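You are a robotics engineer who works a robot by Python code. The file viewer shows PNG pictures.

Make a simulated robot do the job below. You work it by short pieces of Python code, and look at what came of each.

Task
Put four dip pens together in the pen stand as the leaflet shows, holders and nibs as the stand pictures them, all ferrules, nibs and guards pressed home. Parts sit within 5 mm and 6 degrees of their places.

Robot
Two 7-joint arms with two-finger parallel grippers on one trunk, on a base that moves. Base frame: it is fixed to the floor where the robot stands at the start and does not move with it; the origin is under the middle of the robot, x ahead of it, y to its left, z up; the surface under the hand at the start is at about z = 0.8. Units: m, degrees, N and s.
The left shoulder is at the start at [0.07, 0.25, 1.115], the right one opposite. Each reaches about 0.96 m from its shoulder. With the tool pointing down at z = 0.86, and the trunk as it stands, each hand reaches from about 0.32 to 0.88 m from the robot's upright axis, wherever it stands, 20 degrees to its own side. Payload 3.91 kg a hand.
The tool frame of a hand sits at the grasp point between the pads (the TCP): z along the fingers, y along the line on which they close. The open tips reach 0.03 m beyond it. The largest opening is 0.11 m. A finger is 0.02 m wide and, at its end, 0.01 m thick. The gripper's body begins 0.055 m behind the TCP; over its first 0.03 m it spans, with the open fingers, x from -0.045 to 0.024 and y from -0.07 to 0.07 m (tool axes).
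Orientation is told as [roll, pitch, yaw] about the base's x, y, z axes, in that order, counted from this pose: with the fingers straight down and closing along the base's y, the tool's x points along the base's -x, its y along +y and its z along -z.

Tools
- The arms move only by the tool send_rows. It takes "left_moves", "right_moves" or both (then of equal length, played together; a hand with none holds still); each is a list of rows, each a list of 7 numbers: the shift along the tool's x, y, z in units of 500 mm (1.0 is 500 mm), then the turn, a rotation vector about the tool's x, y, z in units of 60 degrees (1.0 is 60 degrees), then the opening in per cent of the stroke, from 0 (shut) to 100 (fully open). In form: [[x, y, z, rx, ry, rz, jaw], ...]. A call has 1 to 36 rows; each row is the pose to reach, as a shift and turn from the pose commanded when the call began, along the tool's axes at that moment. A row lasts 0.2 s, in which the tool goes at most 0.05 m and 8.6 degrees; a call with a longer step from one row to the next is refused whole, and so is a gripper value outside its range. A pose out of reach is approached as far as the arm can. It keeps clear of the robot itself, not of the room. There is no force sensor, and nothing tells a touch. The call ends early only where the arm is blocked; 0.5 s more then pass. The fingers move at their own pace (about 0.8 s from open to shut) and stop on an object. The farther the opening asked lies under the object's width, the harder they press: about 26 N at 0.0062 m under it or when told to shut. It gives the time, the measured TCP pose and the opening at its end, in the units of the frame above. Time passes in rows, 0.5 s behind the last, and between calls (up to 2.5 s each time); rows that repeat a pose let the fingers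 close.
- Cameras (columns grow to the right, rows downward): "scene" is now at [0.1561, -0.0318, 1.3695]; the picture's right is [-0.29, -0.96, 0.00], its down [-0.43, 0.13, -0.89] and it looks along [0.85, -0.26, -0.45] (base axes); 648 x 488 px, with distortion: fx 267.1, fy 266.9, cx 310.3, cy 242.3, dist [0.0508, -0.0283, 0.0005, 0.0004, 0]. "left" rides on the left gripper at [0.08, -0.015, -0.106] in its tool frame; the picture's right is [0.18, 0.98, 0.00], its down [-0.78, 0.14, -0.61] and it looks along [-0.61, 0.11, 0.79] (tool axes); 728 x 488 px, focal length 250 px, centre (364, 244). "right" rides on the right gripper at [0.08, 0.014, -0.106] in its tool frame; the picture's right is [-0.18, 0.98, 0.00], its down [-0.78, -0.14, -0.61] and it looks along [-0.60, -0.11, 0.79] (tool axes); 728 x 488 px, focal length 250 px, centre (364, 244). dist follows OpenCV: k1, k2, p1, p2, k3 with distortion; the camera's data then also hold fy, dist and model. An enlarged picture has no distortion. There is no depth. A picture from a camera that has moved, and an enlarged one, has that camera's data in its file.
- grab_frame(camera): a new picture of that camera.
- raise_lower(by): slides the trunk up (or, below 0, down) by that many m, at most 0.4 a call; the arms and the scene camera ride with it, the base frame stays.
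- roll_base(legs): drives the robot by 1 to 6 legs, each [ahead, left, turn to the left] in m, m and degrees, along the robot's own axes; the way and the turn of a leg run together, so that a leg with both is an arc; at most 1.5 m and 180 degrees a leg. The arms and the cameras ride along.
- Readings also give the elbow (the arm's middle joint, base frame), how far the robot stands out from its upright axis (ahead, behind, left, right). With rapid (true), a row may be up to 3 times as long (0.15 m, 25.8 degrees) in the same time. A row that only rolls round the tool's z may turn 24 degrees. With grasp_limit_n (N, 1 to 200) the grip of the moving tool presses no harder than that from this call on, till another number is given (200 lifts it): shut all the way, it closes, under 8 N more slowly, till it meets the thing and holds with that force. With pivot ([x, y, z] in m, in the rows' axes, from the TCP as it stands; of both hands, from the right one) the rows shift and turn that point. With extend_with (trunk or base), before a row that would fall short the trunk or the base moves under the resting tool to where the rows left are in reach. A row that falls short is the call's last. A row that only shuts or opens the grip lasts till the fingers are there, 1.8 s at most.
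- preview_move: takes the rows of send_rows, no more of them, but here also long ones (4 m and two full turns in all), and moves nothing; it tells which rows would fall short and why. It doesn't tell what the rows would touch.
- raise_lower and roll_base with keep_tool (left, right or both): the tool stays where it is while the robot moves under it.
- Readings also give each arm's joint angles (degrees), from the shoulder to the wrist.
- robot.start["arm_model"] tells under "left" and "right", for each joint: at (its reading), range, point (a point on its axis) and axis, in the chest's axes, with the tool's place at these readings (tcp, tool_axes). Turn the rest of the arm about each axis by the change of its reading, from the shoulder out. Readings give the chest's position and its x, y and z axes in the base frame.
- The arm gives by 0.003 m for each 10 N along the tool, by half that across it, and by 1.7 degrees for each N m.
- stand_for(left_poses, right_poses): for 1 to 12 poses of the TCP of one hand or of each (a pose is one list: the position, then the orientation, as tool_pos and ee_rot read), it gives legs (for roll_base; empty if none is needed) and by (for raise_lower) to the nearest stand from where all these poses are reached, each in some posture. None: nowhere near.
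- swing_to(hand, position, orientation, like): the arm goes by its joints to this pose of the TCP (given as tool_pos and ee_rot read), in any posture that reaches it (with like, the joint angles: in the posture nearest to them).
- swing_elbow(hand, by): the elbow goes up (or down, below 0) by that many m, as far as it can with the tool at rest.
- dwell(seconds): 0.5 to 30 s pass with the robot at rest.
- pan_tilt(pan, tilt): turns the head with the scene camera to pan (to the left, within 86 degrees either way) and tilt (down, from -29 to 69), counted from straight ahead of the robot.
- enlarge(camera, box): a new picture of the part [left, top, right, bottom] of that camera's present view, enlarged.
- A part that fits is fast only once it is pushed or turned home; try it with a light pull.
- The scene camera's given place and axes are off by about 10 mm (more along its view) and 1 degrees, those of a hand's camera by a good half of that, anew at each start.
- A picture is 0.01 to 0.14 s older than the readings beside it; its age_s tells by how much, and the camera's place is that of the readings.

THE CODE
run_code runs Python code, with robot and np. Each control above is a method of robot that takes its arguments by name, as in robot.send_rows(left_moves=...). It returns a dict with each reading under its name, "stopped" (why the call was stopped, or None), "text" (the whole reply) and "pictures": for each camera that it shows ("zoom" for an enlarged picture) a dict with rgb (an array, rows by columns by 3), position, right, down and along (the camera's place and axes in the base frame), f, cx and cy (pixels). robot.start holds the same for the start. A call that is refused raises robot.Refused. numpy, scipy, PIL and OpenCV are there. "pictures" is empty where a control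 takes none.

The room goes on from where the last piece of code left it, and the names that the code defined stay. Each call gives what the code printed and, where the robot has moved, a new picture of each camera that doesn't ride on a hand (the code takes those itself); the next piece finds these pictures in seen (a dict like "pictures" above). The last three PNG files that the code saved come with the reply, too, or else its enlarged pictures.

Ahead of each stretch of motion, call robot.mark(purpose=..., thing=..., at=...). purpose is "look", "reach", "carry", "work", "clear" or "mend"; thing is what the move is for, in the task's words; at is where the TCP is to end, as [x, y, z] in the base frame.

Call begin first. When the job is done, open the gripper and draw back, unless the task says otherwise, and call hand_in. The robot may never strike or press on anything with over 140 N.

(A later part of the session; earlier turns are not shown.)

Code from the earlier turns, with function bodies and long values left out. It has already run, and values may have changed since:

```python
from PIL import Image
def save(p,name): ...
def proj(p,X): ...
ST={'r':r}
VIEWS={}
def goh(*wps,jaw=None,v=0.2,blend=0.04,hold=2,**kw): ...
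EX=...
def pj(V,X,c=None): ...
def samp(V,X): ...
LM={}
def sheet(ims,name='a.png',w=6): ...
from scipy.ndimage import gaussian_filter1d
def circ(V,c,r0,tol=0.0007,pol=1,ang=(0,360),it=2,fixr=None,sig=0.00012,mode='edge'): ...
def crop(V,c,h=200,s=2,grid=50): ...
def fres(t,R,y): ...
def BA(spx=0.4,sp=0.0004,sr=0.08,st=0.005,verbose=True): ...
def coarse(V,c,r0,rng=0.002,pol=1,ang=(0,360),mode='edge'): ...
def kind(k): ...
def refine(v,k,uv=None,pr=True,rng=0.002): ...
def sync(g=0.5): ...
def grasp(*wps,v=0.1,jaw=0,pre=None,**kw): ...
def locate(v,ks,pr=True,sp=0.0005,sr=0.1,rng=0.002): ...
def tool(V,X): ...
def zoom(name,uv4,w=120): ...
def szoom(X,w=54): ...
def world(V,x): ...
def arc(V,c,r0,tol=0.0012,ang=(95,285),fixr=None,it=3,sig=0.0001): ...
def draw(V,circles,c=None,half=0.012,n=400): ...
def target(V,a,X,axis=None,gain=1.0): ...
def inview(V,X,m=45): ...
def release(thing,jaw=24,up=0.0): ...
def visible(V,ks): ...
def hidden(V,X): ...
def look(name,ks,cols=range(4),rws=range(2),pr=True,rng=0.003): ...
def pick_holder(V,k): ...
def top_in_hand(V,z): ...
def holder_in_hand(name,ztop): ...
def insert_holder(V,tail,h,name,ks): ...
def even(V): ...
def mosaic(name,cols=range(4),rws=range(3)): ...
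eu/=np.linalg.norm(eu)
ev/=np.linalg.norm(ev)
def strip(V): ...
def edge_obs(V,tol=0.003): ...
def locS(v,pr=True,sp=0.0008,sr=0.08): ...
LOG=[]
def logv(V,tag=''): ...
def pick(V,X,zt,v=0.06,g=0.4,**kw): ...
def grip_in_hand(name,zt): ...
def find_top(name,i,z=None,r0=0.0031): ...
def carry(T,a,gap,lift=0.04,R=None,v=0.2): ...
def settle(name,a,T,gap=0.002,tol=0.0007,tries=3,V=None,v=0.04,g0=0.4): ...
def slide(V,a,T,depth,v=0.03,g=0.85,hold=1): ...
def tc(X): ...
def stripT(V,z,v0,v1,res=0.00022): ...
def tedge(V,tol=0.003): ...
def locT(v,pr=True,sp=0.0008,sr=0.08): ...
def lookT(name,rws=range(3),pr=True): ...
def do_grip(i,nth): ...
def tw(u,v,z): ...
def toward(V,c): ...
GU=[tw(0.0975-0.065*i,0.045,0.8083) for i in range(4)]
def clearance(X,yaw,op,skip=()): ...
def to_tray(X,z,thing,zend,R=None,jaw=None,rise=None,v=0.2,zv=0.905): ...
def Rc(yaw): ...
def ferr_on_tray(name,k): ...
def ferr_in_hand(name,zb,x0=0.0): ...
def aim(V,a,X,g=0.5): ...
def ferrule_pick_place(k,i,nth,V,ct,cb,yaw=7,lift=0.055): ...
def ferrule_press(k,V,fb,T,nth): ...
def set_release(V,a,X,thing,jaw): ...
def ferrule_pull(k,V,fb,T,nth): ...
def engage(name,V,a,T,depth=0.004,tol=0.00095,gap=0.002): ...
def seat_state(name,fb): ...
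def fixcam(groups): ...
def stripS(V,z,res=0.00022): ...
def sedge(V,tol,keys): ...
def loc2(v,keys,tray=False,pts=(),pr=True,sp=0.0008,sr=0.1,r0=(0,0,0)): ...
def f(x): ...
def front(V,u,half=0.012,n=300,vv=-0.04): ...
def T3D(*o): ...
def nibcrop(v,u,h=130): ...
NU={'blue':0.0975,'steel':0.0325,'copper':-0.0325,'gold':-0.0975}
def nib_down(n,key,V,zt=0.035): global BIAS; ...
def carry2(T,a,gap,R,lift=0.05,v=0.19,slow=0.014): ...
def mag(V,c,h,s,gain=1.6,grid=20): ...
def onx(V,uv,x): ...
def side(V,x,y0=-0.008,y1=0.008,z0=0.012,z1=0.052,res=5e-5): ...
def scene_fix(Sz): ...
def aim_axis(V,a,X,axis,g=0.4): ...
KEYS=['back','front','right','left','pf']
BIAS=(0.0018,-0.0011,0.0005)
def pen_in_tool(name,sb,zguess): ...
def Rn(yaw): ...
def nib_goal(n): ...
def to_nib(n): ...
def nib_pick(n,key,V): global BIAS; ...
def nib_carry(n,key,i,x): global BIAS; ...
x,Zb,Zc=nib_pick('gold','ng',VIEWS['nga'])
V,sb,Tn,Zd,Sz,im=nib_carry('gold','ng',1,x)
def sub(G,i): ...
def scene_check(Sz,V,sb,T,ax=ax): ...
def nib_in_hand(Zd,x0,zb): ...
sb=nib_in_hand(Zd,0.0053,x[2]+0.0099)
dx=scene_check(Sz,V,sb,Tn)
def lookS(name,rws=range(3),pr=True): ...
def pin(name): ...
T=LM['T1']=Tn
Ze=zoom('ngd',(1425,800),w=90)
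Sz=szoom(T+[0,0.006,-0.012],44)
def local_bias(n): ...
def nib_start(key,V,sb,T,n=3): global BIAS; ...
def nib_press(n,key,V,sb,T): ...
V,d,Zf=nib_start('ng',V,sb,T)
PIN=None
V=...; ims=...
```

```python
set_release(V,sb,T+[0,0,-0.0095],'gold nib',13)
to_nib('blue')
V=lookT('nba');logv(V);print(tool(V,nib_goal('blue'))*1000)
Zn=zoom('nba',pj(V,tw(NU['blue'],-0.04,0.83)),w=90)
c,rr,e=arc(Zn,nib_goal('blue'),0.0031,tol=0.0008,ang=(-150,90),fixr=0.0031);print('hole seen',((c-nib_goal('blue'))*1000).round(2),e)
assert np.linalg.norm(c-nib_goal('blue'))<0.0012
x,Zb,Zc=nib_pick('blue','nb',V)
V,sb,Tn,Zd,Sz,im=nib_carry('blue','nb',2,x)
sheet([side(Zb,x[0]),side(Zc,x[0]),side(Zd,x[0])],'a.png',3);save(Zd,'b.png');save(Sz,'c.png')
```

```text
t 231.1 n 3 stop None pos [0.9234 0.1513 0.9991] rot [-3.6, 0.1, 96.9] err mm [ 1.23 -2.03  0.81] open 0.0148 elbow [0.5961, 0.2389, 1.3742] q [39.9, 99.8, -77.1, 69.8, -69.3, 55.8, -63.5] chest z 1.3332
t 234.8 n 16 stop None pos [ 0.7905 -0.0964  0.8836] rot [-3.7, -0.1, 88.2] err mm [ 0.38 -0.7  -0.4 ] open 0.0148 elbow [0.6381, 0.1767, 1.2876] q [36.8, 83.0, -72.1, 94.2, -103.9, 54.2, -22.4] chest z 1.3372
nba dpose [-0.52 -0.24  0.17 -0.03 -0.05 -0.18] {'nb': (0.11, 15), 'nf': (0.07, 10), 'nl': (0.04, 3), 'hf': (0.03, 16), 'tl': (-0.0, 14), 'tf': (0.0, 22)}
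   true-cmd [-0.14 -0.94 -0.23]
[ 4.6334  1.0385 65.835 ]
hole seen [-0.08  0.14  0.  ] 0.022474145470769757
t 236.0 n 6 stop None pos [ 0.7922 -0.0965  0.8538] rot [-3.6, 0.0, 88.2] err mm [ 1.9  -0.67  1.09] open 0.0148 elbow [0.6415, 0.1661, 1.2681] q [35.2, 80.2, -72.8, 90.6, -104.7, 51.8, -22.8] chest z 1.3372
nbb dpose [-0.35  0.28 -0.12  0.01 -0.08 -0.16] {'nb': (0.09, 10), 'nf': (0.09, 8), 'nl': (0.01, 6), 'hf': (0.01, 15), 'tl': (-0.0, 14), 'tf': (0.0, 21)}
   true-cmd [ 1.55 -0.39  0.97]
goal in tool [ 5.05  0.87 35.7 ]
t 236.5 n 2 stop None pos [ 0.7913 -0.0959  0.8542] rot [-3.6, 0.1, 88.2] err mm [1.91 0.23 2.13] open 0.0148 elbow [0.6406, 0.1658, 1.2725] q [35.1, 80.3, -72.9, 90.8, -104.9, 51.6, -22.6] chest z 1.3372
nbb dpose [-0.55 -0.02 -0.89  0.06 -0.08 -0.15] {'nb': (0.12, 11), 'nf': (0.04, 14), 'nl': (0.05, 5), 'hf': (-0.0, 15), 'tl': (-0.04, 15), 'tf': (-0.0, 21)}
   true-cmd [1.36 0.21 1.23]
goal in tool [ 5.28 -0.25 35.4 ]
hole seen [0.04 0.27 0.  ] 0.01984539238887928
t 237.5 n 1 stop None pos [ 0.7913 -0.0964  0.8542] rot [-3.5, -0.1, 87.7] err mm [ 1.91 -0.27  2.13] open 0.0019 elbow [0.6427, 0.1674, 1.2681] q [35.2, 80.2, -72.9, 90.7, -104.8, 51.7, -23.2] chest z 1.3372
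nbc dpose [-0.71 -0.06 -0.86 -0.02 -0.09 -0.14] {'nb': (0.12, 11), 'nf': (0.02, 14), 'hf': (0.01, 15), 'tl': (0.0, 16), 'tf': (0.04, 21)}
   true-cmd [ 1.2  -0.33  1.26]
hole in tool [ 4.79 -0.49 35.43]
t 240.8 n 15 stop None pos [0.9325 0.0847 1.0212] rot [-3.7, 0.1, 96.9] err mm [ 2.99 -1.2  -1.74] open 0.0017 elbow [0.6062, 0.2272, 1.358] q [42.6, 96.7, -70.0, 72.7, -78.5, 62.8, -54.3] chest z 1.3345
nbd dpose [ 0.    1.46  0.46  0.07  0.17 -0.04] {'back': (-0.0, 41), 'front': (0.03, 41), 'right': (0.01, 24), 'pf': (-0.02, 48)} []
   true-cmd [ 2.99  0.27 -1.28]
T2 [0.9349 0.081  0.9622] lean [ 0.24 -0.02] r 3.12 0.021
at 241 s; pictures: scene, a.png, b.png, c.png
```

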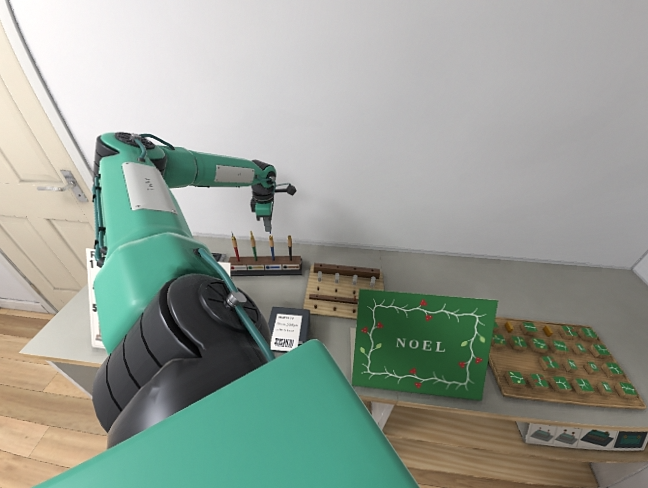

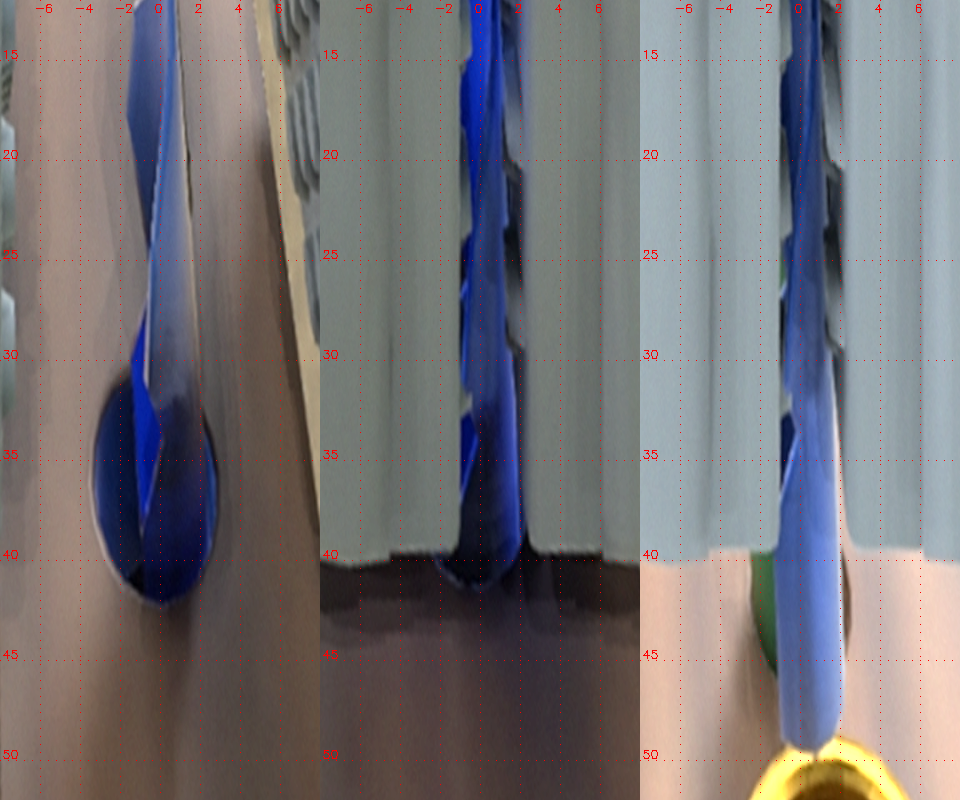

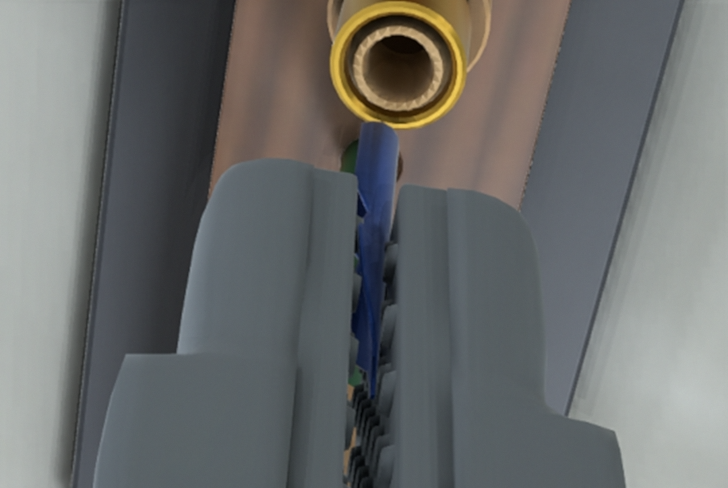

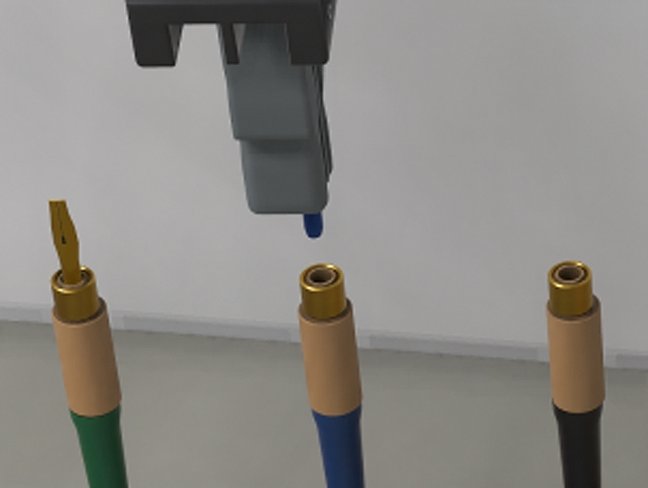

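```python
def scene_check(Sz,V,sb,T,ax=ax):
    Sq=scene_fix(Sz);g=Sz['rgb'].astype(np.float32);pf=proj(Sq,T+[0,0,-0.006])
    def centre(p,hw,wid,F):
        v=int(p[1]);row=F[v-1:v+2].mean(0);G=gaussian_filter1d(row,1.0,order=1);u=int(p[0])
        cand=[(G[i]-G[j],i,j) for i in range(u-hw,u+hw) for j in range(i+int(wid*0.88),i+int(wid*1.12)+1)]
        _,i,j=max(cand);return (sub(G,i)+sub(G,j))/2+0.5,sub(G,j)-sub(G,i)
    sc=Sq['f']/((T-Sq['position'])@Sq['along']);F=-g.min(-1)
    uf,wf=centre(pf,40,0.0117*sc,F)
    pn=proj(Sq,world(V,sb-0.003*ax));pn[0]+=uf-pf[0]
    un,wn=centre(pn,18,0.005*sc,F)
    print('scene: nib right of prediction by mm',round((un-pn[0])/sc*1000,2),'widths',round(wf/sc*1000,1),round(wn/sc*1000,1),'anchor',round(uf-pf[0],1))
    return (un-pn[0])/sc
axb=np.array([0,0.040,1.])
sb=nib_in_hand(Zd,x[0]-0.0002,x[2]+0.0099);sb[1]=0.00222-0.0025;print('offset',(world(V,sb)-Tn)*1000)
dx=scene_check(Sz,V,sb,Tn,axb)
assert abs(dx)<0.0005
sb[0]+=dx*0.5
T=LM['T2']=Tn
PIN=dict(X=np.array([*(0.37*LM['h2']+0.63*T)[:2],0.9185]),set=True);pin('nbd')
BIAS=(0.0018,-0.0004,0.0)
goh(aim_axis(V,sb,T+[0,0,0.0022],axb),v=0.03,hold=1)
V=lookS('nbe');logv(V);d=world(V,sb)-T;print('offset',(d*1000).round(2),'axis',np.degrees(V['R']@axb).round(2))
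Ze=zoom('nbe',(1425,800),w=90);save(Ze,'a.png');Sz=szoom(T+[0,0.006,-0.012],44);save(Sz,'b.png')
```

```text
nib end [ 4.98 -0.17 45.33] spine [2.26 2.23 2.22 2.38 2.39 2.4  2.37 2.36 2.34 2.33 2.3  2.29 2.28]
offset [ 1.2779  0.5936 14.2325]
scene: nib right of prediction by mm -0.18 widths 11.8 5.1 anchor -0.7
   pin set [0.9347 0.0808 0.9185] 0.005
t 241.8 n 4 stop None pos [0.932  0.0867 1.0097] rot [-2.4, -0.1, 96.9] err mm [ 2.07  0.98 -0.5 ] open 0.0017 elbow [0.6134, 0.2247, 1.3534] q [42.1, 95.5, -70.4, 71.0, -77.4, 62.8, -55.4] chest z 1.3345
nbe dpose [ 0.71 -0.1   0.17 -0.03  0.04  0.02] {'back': (0.0, 40), 'front': (0.03, 40), 'right': (0.01, 17), 'pf': (-0.01, 46)} []
   pin shift 0.18 across 0.01 0.01
   true-cmd [ 2.75  1.06 -0.32]
offset [0.52 1.26 2.39] axis [  0.06   0.08 -57.34]
at 242 s; pictures: scene, a.png, b.png
```

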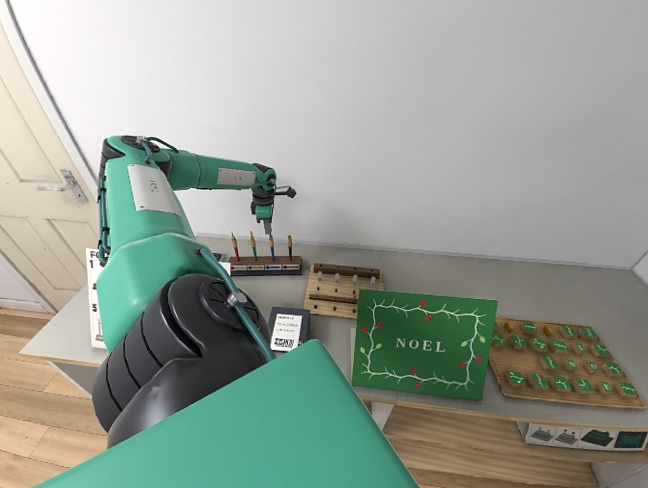

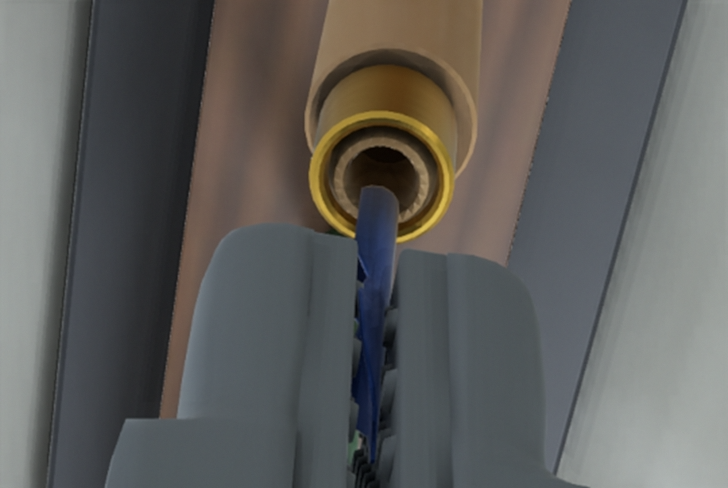

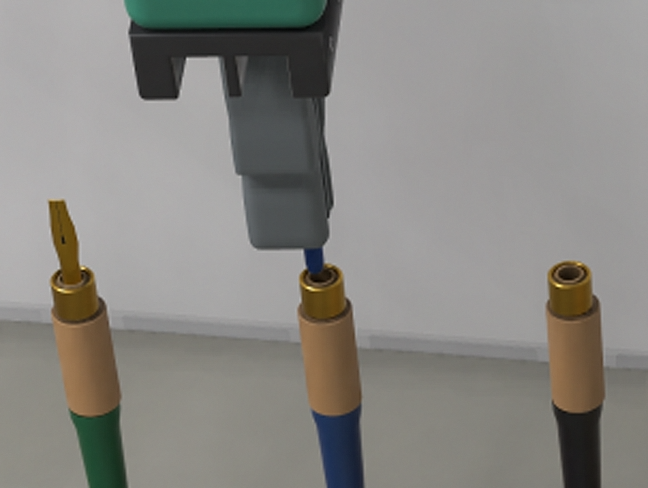

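```python
BIAS=local_bias(2)
V,ok=settle('nbe2',sb,T,V=V,gap=0.0016,tol=0.0009,v=0.01,g0=0.45)
assert ok
V,d,Zf=nib_start('nb',V,sb,T);ims=[Zf]
PIN=None
if d[2]<-0.0023:
    V,zz=nib_press('blue','nb',V,sb,T);ims+=zz
sheet([side(Z_,sb[0],z0=0.02,z1=0.06) for Z_ in ims],'a.png',3);save(szoom(T+[0,0.006,-0.012],44),'b.png')
```

```text
t 242.5 n 3 stop None pos [0.9314 0.0859 1.0087] rot [-2.4, -0.1, 96.9] err mm [ 1.82  0.99 -0.77] open 0.0017 elbow [0.6124, 0.2232, 1.3534] q [42.0, 95.5, -70.5, 71.1, -77.5, 62.7, -55.2] chest z 1.3345
   pin shift 0.13 across 0.02 0.006
   true-cmd [ 2.22  0.87 -0.43]
   offset [-0.35  0.25  1.55]
t 243.6 n 4 stop None pos [0.9321 0.0859 1.0054] rot [-2.4, -0.1, 96.9] err mm [2.28 0.93 0.98] open 0.0017 elbow [0.6138, 0.2224, 1.3532] q [41.8, 95.2, -70.7, 70.9, -77.4, 62.3, -55.3] chest z 1.3345
nbf dpose [-0.32 -0.37 -0.51 -0.02  0.03 -0.01] {'back': (0.0, 40), 'front': (-0.0, 39), 'right': (-0.0, 18), 'pf': (-0.0, 45)} []
   pin shift 0.05 across 0.1 0.008
   true-cmd [1.96 0.62 0.47]
offset [-0.38  0.07 -2.59]
t 245.2 n 6 stop None pos [0.9315 0.0829 0.9975] rot [-2.7, 0.2, 97.0] err mm [ 1.61 -2.15  6.05] open 0.0017 elbow [0.6148, 0.2211, 1.3501] q [41.3, 94.4, -71.0, 70.2, -77.2, 61.2, -55.4] chest z 1.3343
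nbg dpose [ 0.37  1.33  0.07  0.04  0.05 -0.02] {'back': (0.0, 38), 'front': (-0.0, 38), 'right': (0.01, 21), 'pf': (-0.01, 45)} []
   true-cmd [ 1.98 -0.82  6.13]
offset [-0.03 -1.44 -9.88]
t 246.1 n 3 stop None pos [0.9301 0.0842 1.001 ] rot [-2.5, 0.0, 97.0] err mm [ 0.59 -1.07  0.11] open 0.0017 elbow [0.6105, 0.2247, 1.3509] q [41.3, 95.0, -70.8, 71.0, -77.3, 61.7, -55.1] chest z 1.3334
nbh dpose [ 0.33  0.77 -0.32  0.01  0.09 -0.1 ] {'back': (0.0, 40), 'front': (0.04, 38), 'right': (0.01, 17), 'pf': (-0.0, 44)} []
   true-cmd [ 0.92 -0.3  -0.21]
offset [-1.69 -0.59 -6.8 ]
at 246 s; pictures: scene, a.png, b.png
```

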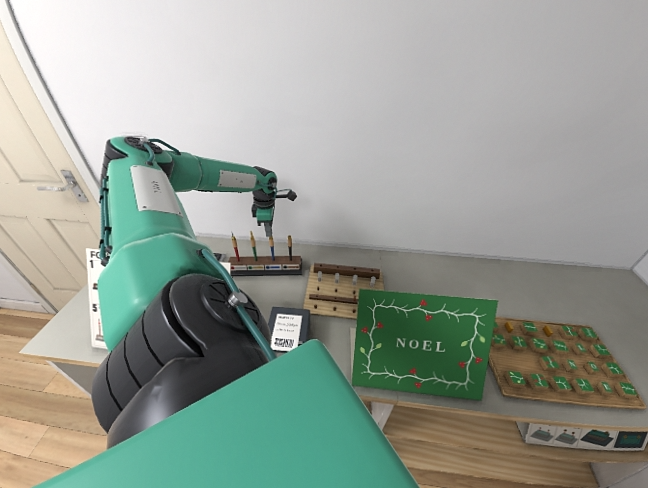

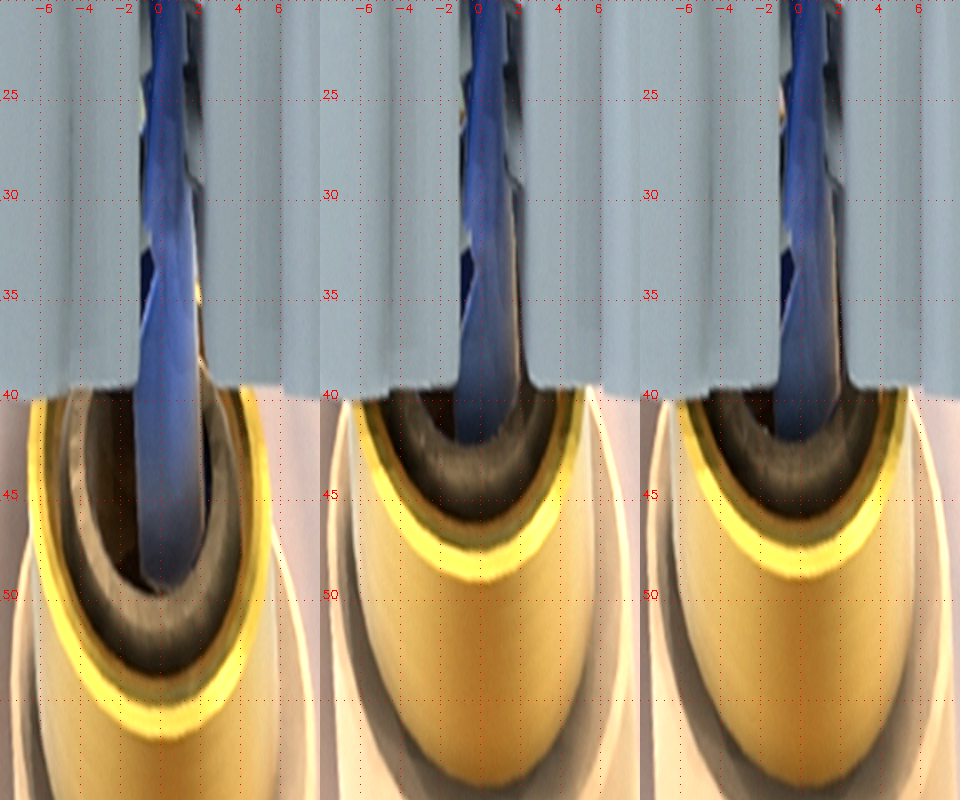

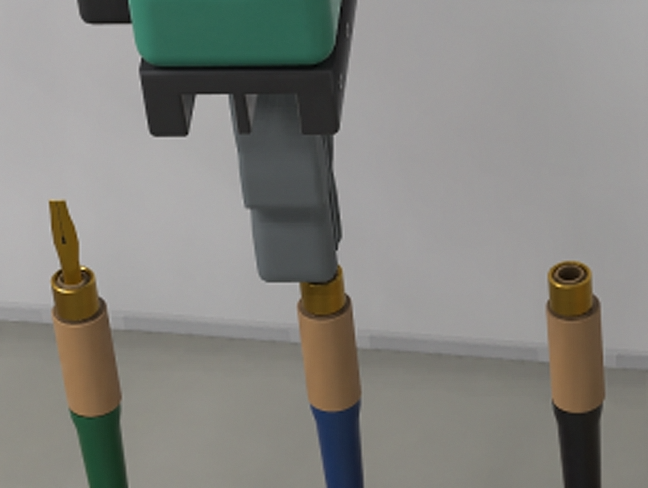

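```python
set_release(V,sb,T+[0,0,-0.0097],'blue nib',13)
to_nib('copper')
V=lookT('nca');logv(V);print(tool(V,nib_goal('copper'))*1000)
Zn=zoom('nca',pj(V,tw(NU['copper'],-0.04,0.83)),w=90)
c,rr,e=arc(Zn,nib_goal('copper'),0.0031,tol=0.0008,ang=(-150,90),fixr=0.0031);print('hole seen',((c-nib_goal('copper'))*1000).round(2),e)
assert np.linalg.norm(c-nib_goal('copper'))<0.0014
NA=np.array([0.004,-0.00053,0.035])
x,Zb,Zc=nib_pick('copper','nc',V)
V,sb,Tn,Zd,Sz,im=nib_carry('copper','nc',3,x)
sheet([side(Zb,x[0]),side(Zc,x[0]),side(Zd,x[0])],'a.png',3);save(Zd,'b.png');save(Sz,'c.png')
```

```text
t 247.3 n 3 stop None pos [0.93   0.0853 0.9975] rot [-2.5, 0.1, 96.9] err mm [-0.17 -0.07 -0.65] open 0.0149 elbow [0.6135, 0.221, 1.3502] q [41.3, 94.7, -70.8, 70.6, -77.2, 61.6, -55.3] chest z 1.3334
t 251.1 n 18 stop None pos [ 0.7863 -0.2287  0.8857] rot [-3.8, 0.0, 87.8] err mm [ 1.11 -3.09  1.7 ] open 0.0149 elbow [0.6579, 0.094, 1.2207] q [43.8, 67.6, -68.2, 87.7, -110.2, 66.9, -16.8] chest z 1.3368
nca dpose [-0.22  0.27 -1.85  0.12 -0.05 -0.14] {'nb': (0.08, 19), 'nf': (0.12, 14), 'nr': (0.0, 14), 'hf': (0.0, 26), 'tf': (0.01, 24)}
   true-cmd [ 0.88 -2.82 -0.15]
[ 2.8343  2.2183 65.8461]
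hole seen [-0.11 -0.03  0.  ] 0.021628415446018234
t 252.7 n 6 stop None pos [ 0.787  -0.2254  0.8537] rot [-3.8, 0.0, 87.8] err mm [ 2.19 -0.09  1.03] open 0.0149 elbow [0.6548, 0.0889, 1.2063] q [41.8, 65.6, -68.9, 84.4, -111.3, 63.8, -17.5] chest z 1.3368
ncb dpose [-0.62  0.02 -1.65  0.12 -0.03 -0.13] {'nb': (0.08, 17), 'nf': (0.1, 16), 'hf': (0.0, 21), 'tf': (-0.0, 24)}
   true-cmd [ 1.57 -0.06 -0.61]
goal in tool [ 5.83  0.26 34.1 ]
hole seen [-0.01  0.15  0.  ] 0.02025850981631616
t 253.2 n 1 stop None pos [ 0.7866 -0.225   0.8535] rot [-3.6, -0.1, 87.8] err mm [1.79 0.31 0.83] open 0.0018 elbow [0.6548, 0.0889, 1.2063] q [41.8, 65.6, -68.9, 84.5, -111.2, 63.8, -17.6] chest z 1.3368
ncc dpose [-0.63  0.02 -1.64  0.07 -0.12 -0.14] {'nb': (0.09, 17), 'nf': (0.11, 8), 'hf': (0.0, 21), 'tf': (0.01, 27)}
   true-cmd [ 1.16  0.34 -0.81]
hole in tool [ 6.25 -0.25 33.93]
t 256.7 n 17 stop None pos [0.9387 0.0192 1.0209] rot [-3.7, 0.1, 96.6] err mm [ 1.07 -0.96 -0.56] open 0.0018 elbow [0.6267, 0.2038, 1.3358] q [41.8, 90.8, -62.5, 72.8, -85.7, 67.4, -47.5] chest z 1.3363
ncd dpose [ 0.44  1.   -0.7   0.02  0.07  0.  ] {'back': (0.02, 24), 'front': (0.04, 24), 'right': (0.02, 18), 'pf': (-0.01, 32)} []
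   true-cmd [ 1.51  0.04 -1.26]
T3 [0.9427 0.0136 0.9622] lean [0.04 0.01] r 3.12 0.021
at 257 s; pictures: scene, a.png, b.png, c.png
```

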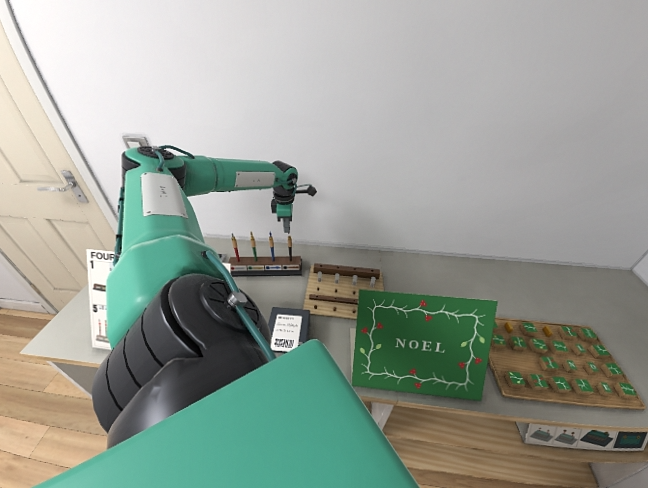

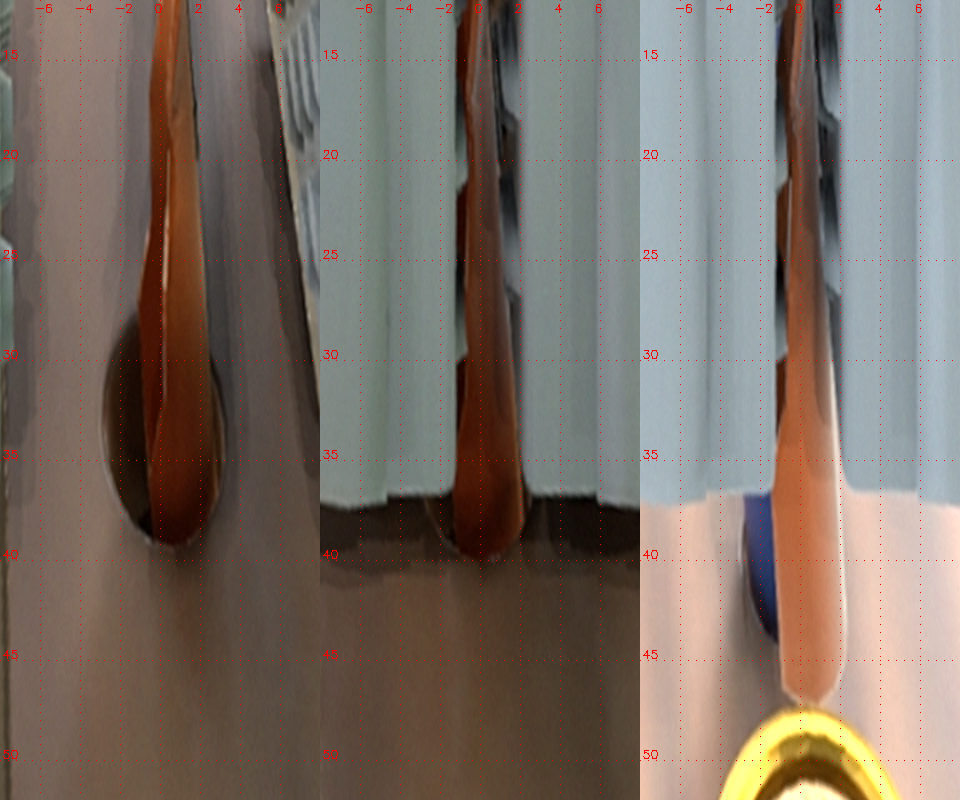

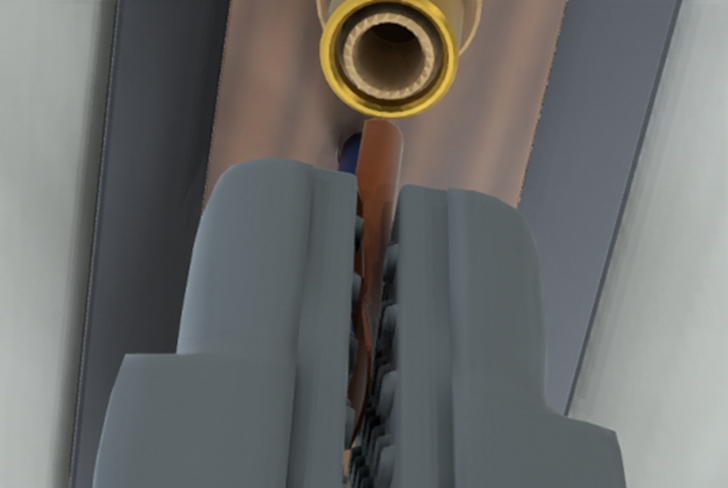

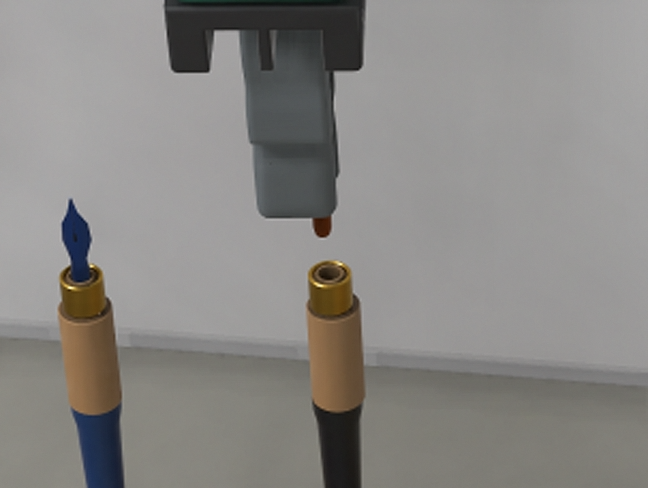

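```python
sb=nib_in_hand(Zd,0.0057,x[2]+0.0099);print('offset',(world(V,sb)-Tn)*1000)
dx=scene_check(Sz,V,sb,Tn)
if abs(dx)>0.0004:
    sb=np.array([0.00585,-0.00010,x[2]+0.0099]);dx=scene_check(Sz,V,sb,Tn)
assert abs(dx)<0.0005
sb[0]+=dx*0.5
T=LM['T3']=Tn
PIN=dict(X=np.array([*(0.37*LM['h3']+0.63*T)[:2],0.9185]),set=True);pin('ncd')
BIAS=(0.0017,-0.0002,-0.0002)
V,ok=settle('nce',sb,T,V=V,gap=0.002,tol=0.0009,v=0.03)
assert ok
V,d,Zf=nib_start('nc',V,sb,T,n=2);ims=[Zf]
PIN=None
if d[2]<-0.0023:
    V,zz=nib_press('copper','nc',V,sb,T);ims+=zz
sheet([side(Z_,sb[0],z0=0.02,z1=0.06) for Z_ in ims],'a.png',3);save(szoom(T+[0,0.006,-0.012],44),'b.png')
```

```text
nib end [ 6.32 -0.26 43.83] spine [2.28 2.27 2.26 2.26 2.25 2.24 2.25 2.24 2.22 2.23 2.22 2.21 2.22]
offset [ 0.1474  0.6686 14.2876]
scene: nib right of prediction by mm -0.6 widths 11.8 5.1 anchor -1.3
scene: nib right of prediction by mm -0.12 widths 11.8 5.1 anchor -1.3
   pin set [0.9428 0.0131 0.9185] 0.011
t 258.5 n 4 stop None pos [0.9404 0.0177 1.0071] rot [-3.8, 0.1, 96.6] err mm [ 2.81 -1.43 -1.45] open 0.0018 elbow [0.6288, 0.1989, 1.329] q [41.2, 89.7, -62.9, 71.8, -85.8, 66.4, -47.6] chest z 1.3363
   pin shift 0.02 across -0.03 0.029
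   true-cmd [ 3.   -0.89 -0.8 ]
   offset [ 1.4  -0.79  1.83]
t 259.1 n 2 stop None pos [0.9392 0.0205 1.0097] rot [-3.8, 0.1, 96.6] err mm [2.49 0.86 1.22] open 0.0018 elbow [0.6259, 0.2026, 1.3267] q [41.1, 90.0, -62.9, 72.2, -85.7, 66.2, -47.6] chest z 1.3363
   pin shift -0.09 across -0.41 0.123
   true-cmd [2.48 3.   0.65]
   offset [0.03 3.67 3.2 ]
t 259.7 n 2 stop None pos [0.9385 0.0182 1.0073] rot [-3.7, 0.1, 96.6] err mm [ 1.51  0.95 -0.32] open 0.0018 elbow [0.6259, 0.2026, 1.3267] q [41.1, 89.9, -62.9, 72.3, -85.8, 66.3, -47.3] chest z 1.3363
   pin shift -0.05 across -0.05 0.015
   true-cmd [1.94 0.53 0.19]
   offset [-0.28 -1.28  1.88]
Traceback (most recent call last):
  File "code106", line 11, in <module>
    assert ok
           ^^
AssertionError
at 260 s; pictures: scene, 1738_zoom.png, 1739_zoom.png, 1740_zoom.png
```

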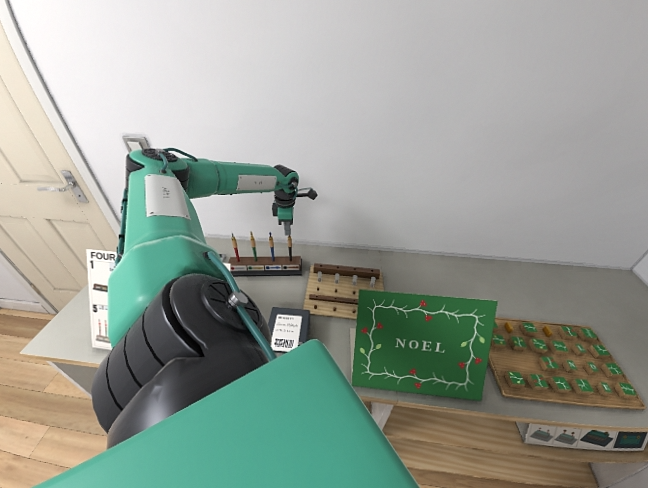

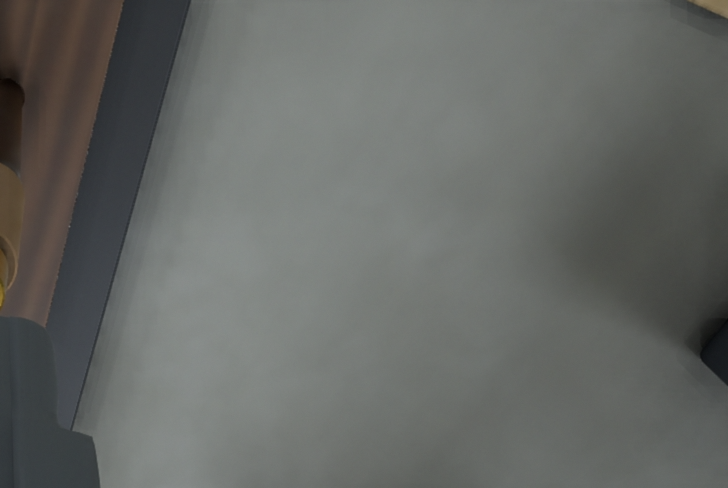

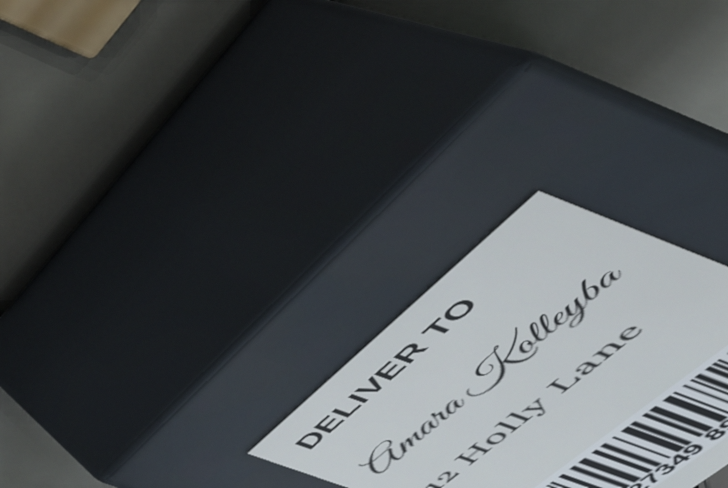

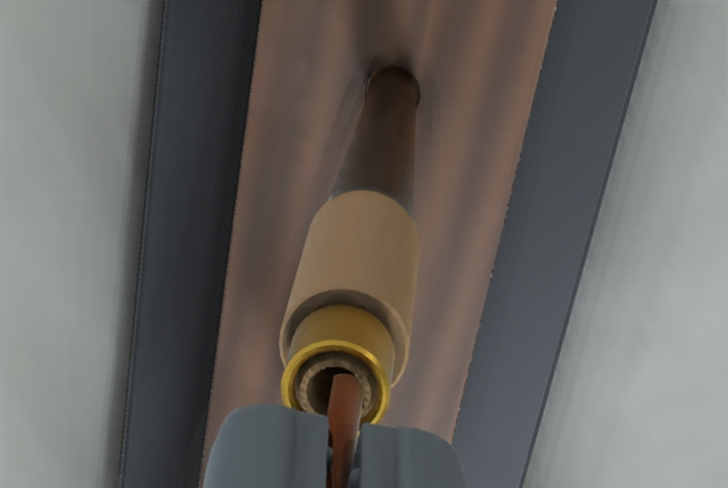

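```python
LOG.pop(-2)
V=VIEWS['nce_2'];BIAS=(0.0021,0.0001,-0.0003)
goh(aim(V,sb,T+[0,0,0.0016],g=0.4),v=0.01,hold=0)
V=lookS('nce3');logv(V);d=world(V,sb)-T;print('offset',(d*1000).round(2))
Sz=szoom(T+[0,0.006,-0.012],44);save(Sz,'b.png');save(zoom('nce3',(1425,800),w=90),'c.png')
if np.hypot(d[0],d[1])<0.001:
    V,d,Zf=nib_start('nc',V,sb,T,n=3);ims=[Zf]
    PIN=None
    if d[2]<-0.0023:
        V,zz=nib_press('copper','nc',V,sb,T);ims+=zz
    sheet([side(Z_,sb[0],z0=0.02,z1=0.06) for Z_ in ims],'a.png',3);save(szoom(T+[0,0.006,-0.012],44),'b.png')
```

```text
t 260.6 n 2 stop None pos [0.9386 0.0195 1.0087] rot [-3.8, 0.1, 96.6] err mm [1.43 0.71 1.07] open 0.0018 elbow [0.6259, 0.2026, 1.3267] q [41.0, 90.0, -62.9, 72.4, -85.7, 66.1, -47.4] chest z 1.3363
nce3 dpose [-0.09 -0.49 -0.76 -0.04  0.11  0.02] {'back': (0.02, 22), 'front': (0.03, 22), 'right': (0.03, 18), 'pf': (-0.01, 30)} []
   pin shift -0.13 across 0.01 0.012
   true-cmd [1.36 0.08 0.31]
offset [-0.64 -0.19  2.02]
t 261.4 n 4 stop None pos [0.9387 0.0175 1.0046] rot [-3.7, 0.1, 96.6] err mm [ 1.29 -1.67  2.29] open 0.0018 elbow [0.6257, 0.1996, 1.3279] q [40.8, 89.5, -63.0, 71.9, -85.7, 65.8, -47.5] chest z 1.3363
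ncf dpose [ 0.66  0.51 -0.95  0.    0.04  0.  ] {'back': (0.03, 22), 'front': (0.08, 21), 'right': (0.07, 13), 'pf': (-0.01, 30)} []
   pin shift 0.47 across -0.1 0.026
   true-cmd [ 1.9  -0.7   1.34]
offset [ 0.12 -0.57 -2.27]
at 261 s; pictures: scene, c.png, a.png, b.png
```

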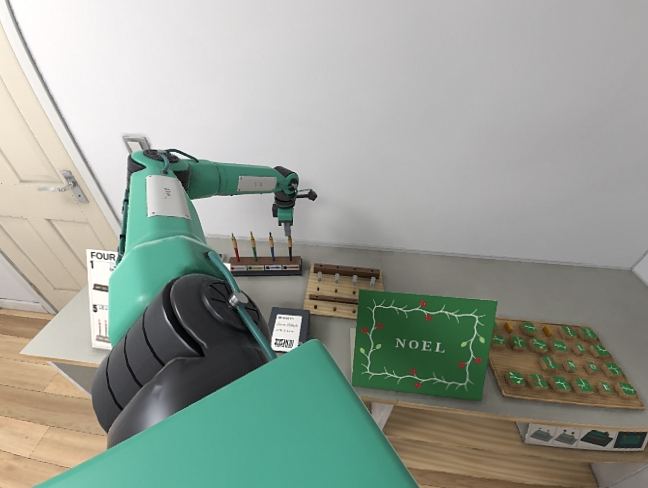

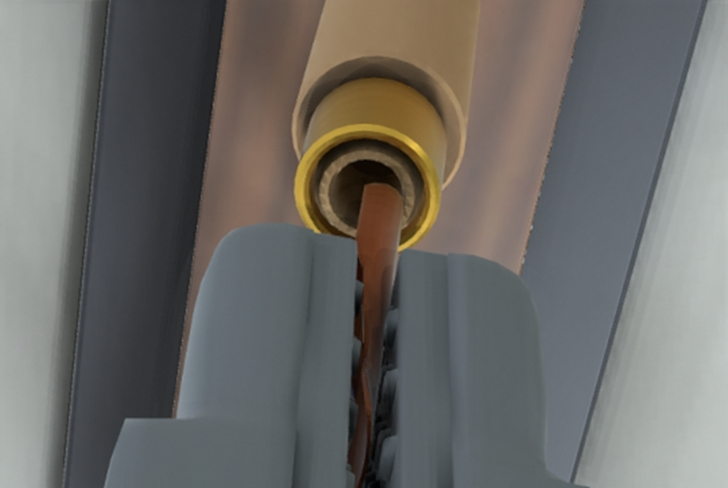

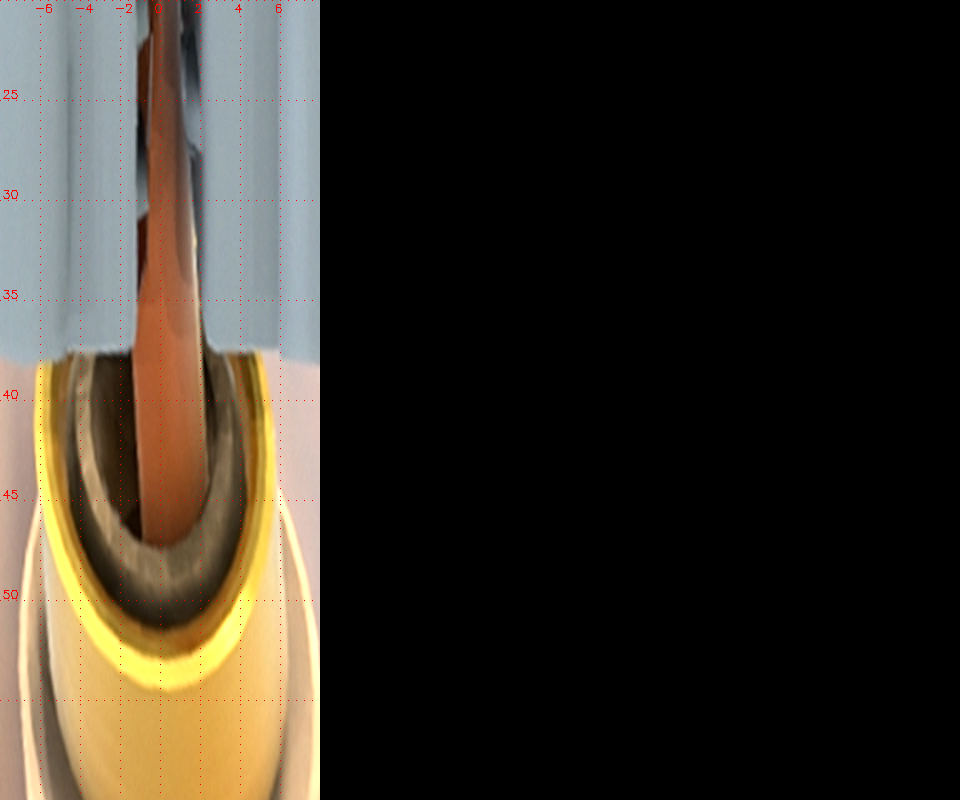

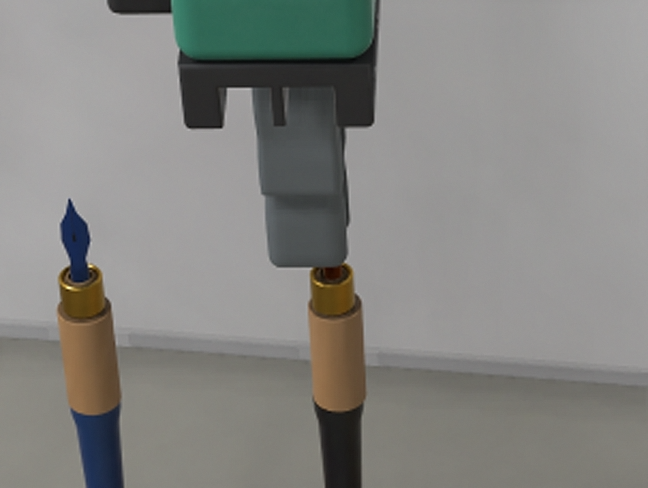

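```python
V,zz=nib_press('copper','nc',V,sb,T)
sheet([side(Z_,sb[0],z0=0.02,z1=0.06) for Z_ in zz],'a.png',3)
print(ST['cp'],ST['jaw'])
```

```text
t 262.7 n 6 stop None pos [0.9395 0.0198 0.996 ] rot [-4.1, 0.4, 96.7] err mm [2.26 0.4  6.68] open 0.0018 elbow [0.6311, 0.1986, 1.3228] q [40.1, 89.0, -63.4, 71.1, -85.4, 64.4, -47.8] chest z 1.3367
ncg dpose [-0.43 -0.69  0.02 -0.04  0.1   0.04] {'back': (-0.0, 21), 'front': (0.04, 20), 'right': (0.07, 13), 'pf': (-0.01, 29)} []
   true-cmd [ 1.83 -0.3   6.7 ]
offset [ 0.17 -0.15 -9.85]
t 263.8 n 3 stop None pos [0.9375 0.0186 0.9989] rot [-3.8, 0.0, 96.5] err mm [ 0.58 -0.88  0.03] open 0.0018 elbow [0.6292, 0.2012, 1.3243] q [40.3, 89.4, -63.1, 71.7, -85.6, 65.2, -47.6] chest z 1.3359
nch dpose [ 0.93 -0.01  0.15 -0.01  0.09  0.07] {'back': (-0.01, 21), 'front': (0.04, 21), 'right': (0.03, 16), 'pf': (-0.04, 30)} []
   true-cmd [ 1.5  -0.88  0.18]
offset [-0.74 -0.38 -6.88]
[0.9369 0.0195 0.9989] 0
at 264 s; pictures: scene, a.png
```

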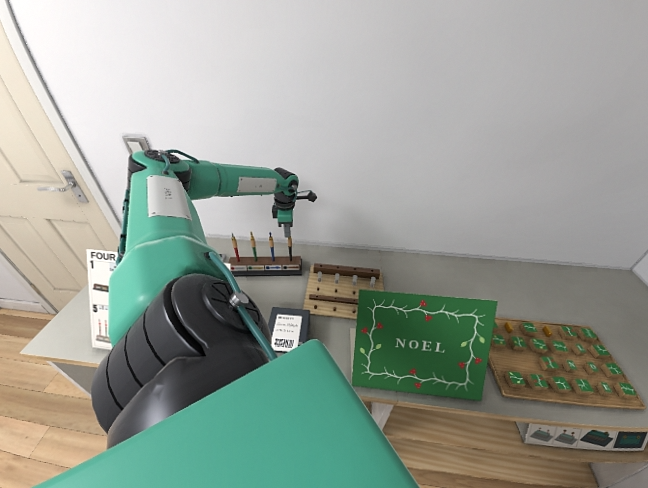

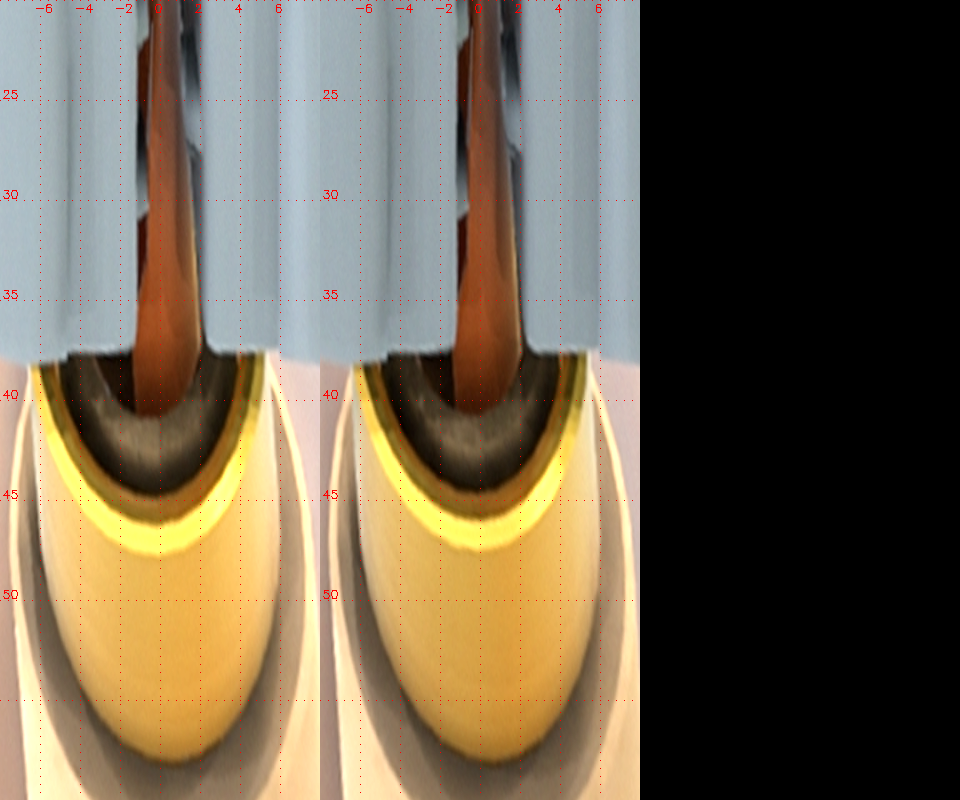

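```python
print(list(VIEWS.keys()))
Sg=[szoom(GU[i]+[0,0,0.02],w=54) for i in (0,2)]
Image.fromarray(np.hstack([s['rgb'] for s in Sg])).save('a.png')
```

```text
['A', 'B', 'B2', 'C', 'D', 'E', 'F', 'G', 'H', 'I', 'J', 'K', 'L', 'M', 'N', 'O', 'P', 'Q', 'R', 'S', 'T', 'U', 'V', 'V0', 'V1', 'V2', 'V4', 'W', 'X', 'Y', 'Z0', 'Z1_0', 'Z2', 'g1a', 'g1b', 'g1c', 'g1d_0', 'g1d_1', 'g1e', 'g2a', 'g2b', 'g2c', 'g2d_0', 'g2e', 'g3a', 'g3b', 'g3c', 'g3d_0', 'g3d_1', 'g3e', 'g3f', 'f1a', 'f1b', 'f1c', 'f1d_0', 'f1d_1', 'f1e', 'f1f', 'f1g', 'f1h', 'f0a', 'f0b', 'f0c', 'f0d_0', 'f0d_1', 'f0d_2', 'f0e', 'f0f', 'f0g', 'f2a', 'f2b', 'f2c', 'f2d_0', 'f2d_1', 'f2e', 'f2f', 'f2g', 'up', 'f3a', 'f3a2', 'f3b', 'f3c', 'f3d_0', 'f3d_1', 'f3e', 'f3f', 'f3g', 'nsa', 'nsb', 'nsc', 'nsd', 'nse', 'nsf', 'nsg', 'nsh', 'nsi', 'nga', 'ngb', 'ngc', 'ngd', 'nge_0', 'nge_1', 'ngf', 'ngg', 'ngh', 'nba', 'nbb', 'nbc', 'nbd', 'nbe', 'nbe2_0', 'nbf', 'nbg', 'nbh', 'nca', 'ncb', 'ncc', 'ncd', 'nce_0', 'nce_1', 'nce_2', 'nce3', 'ncf', 'ncg', 'nch']
at 264 s; pictures: a.png
```

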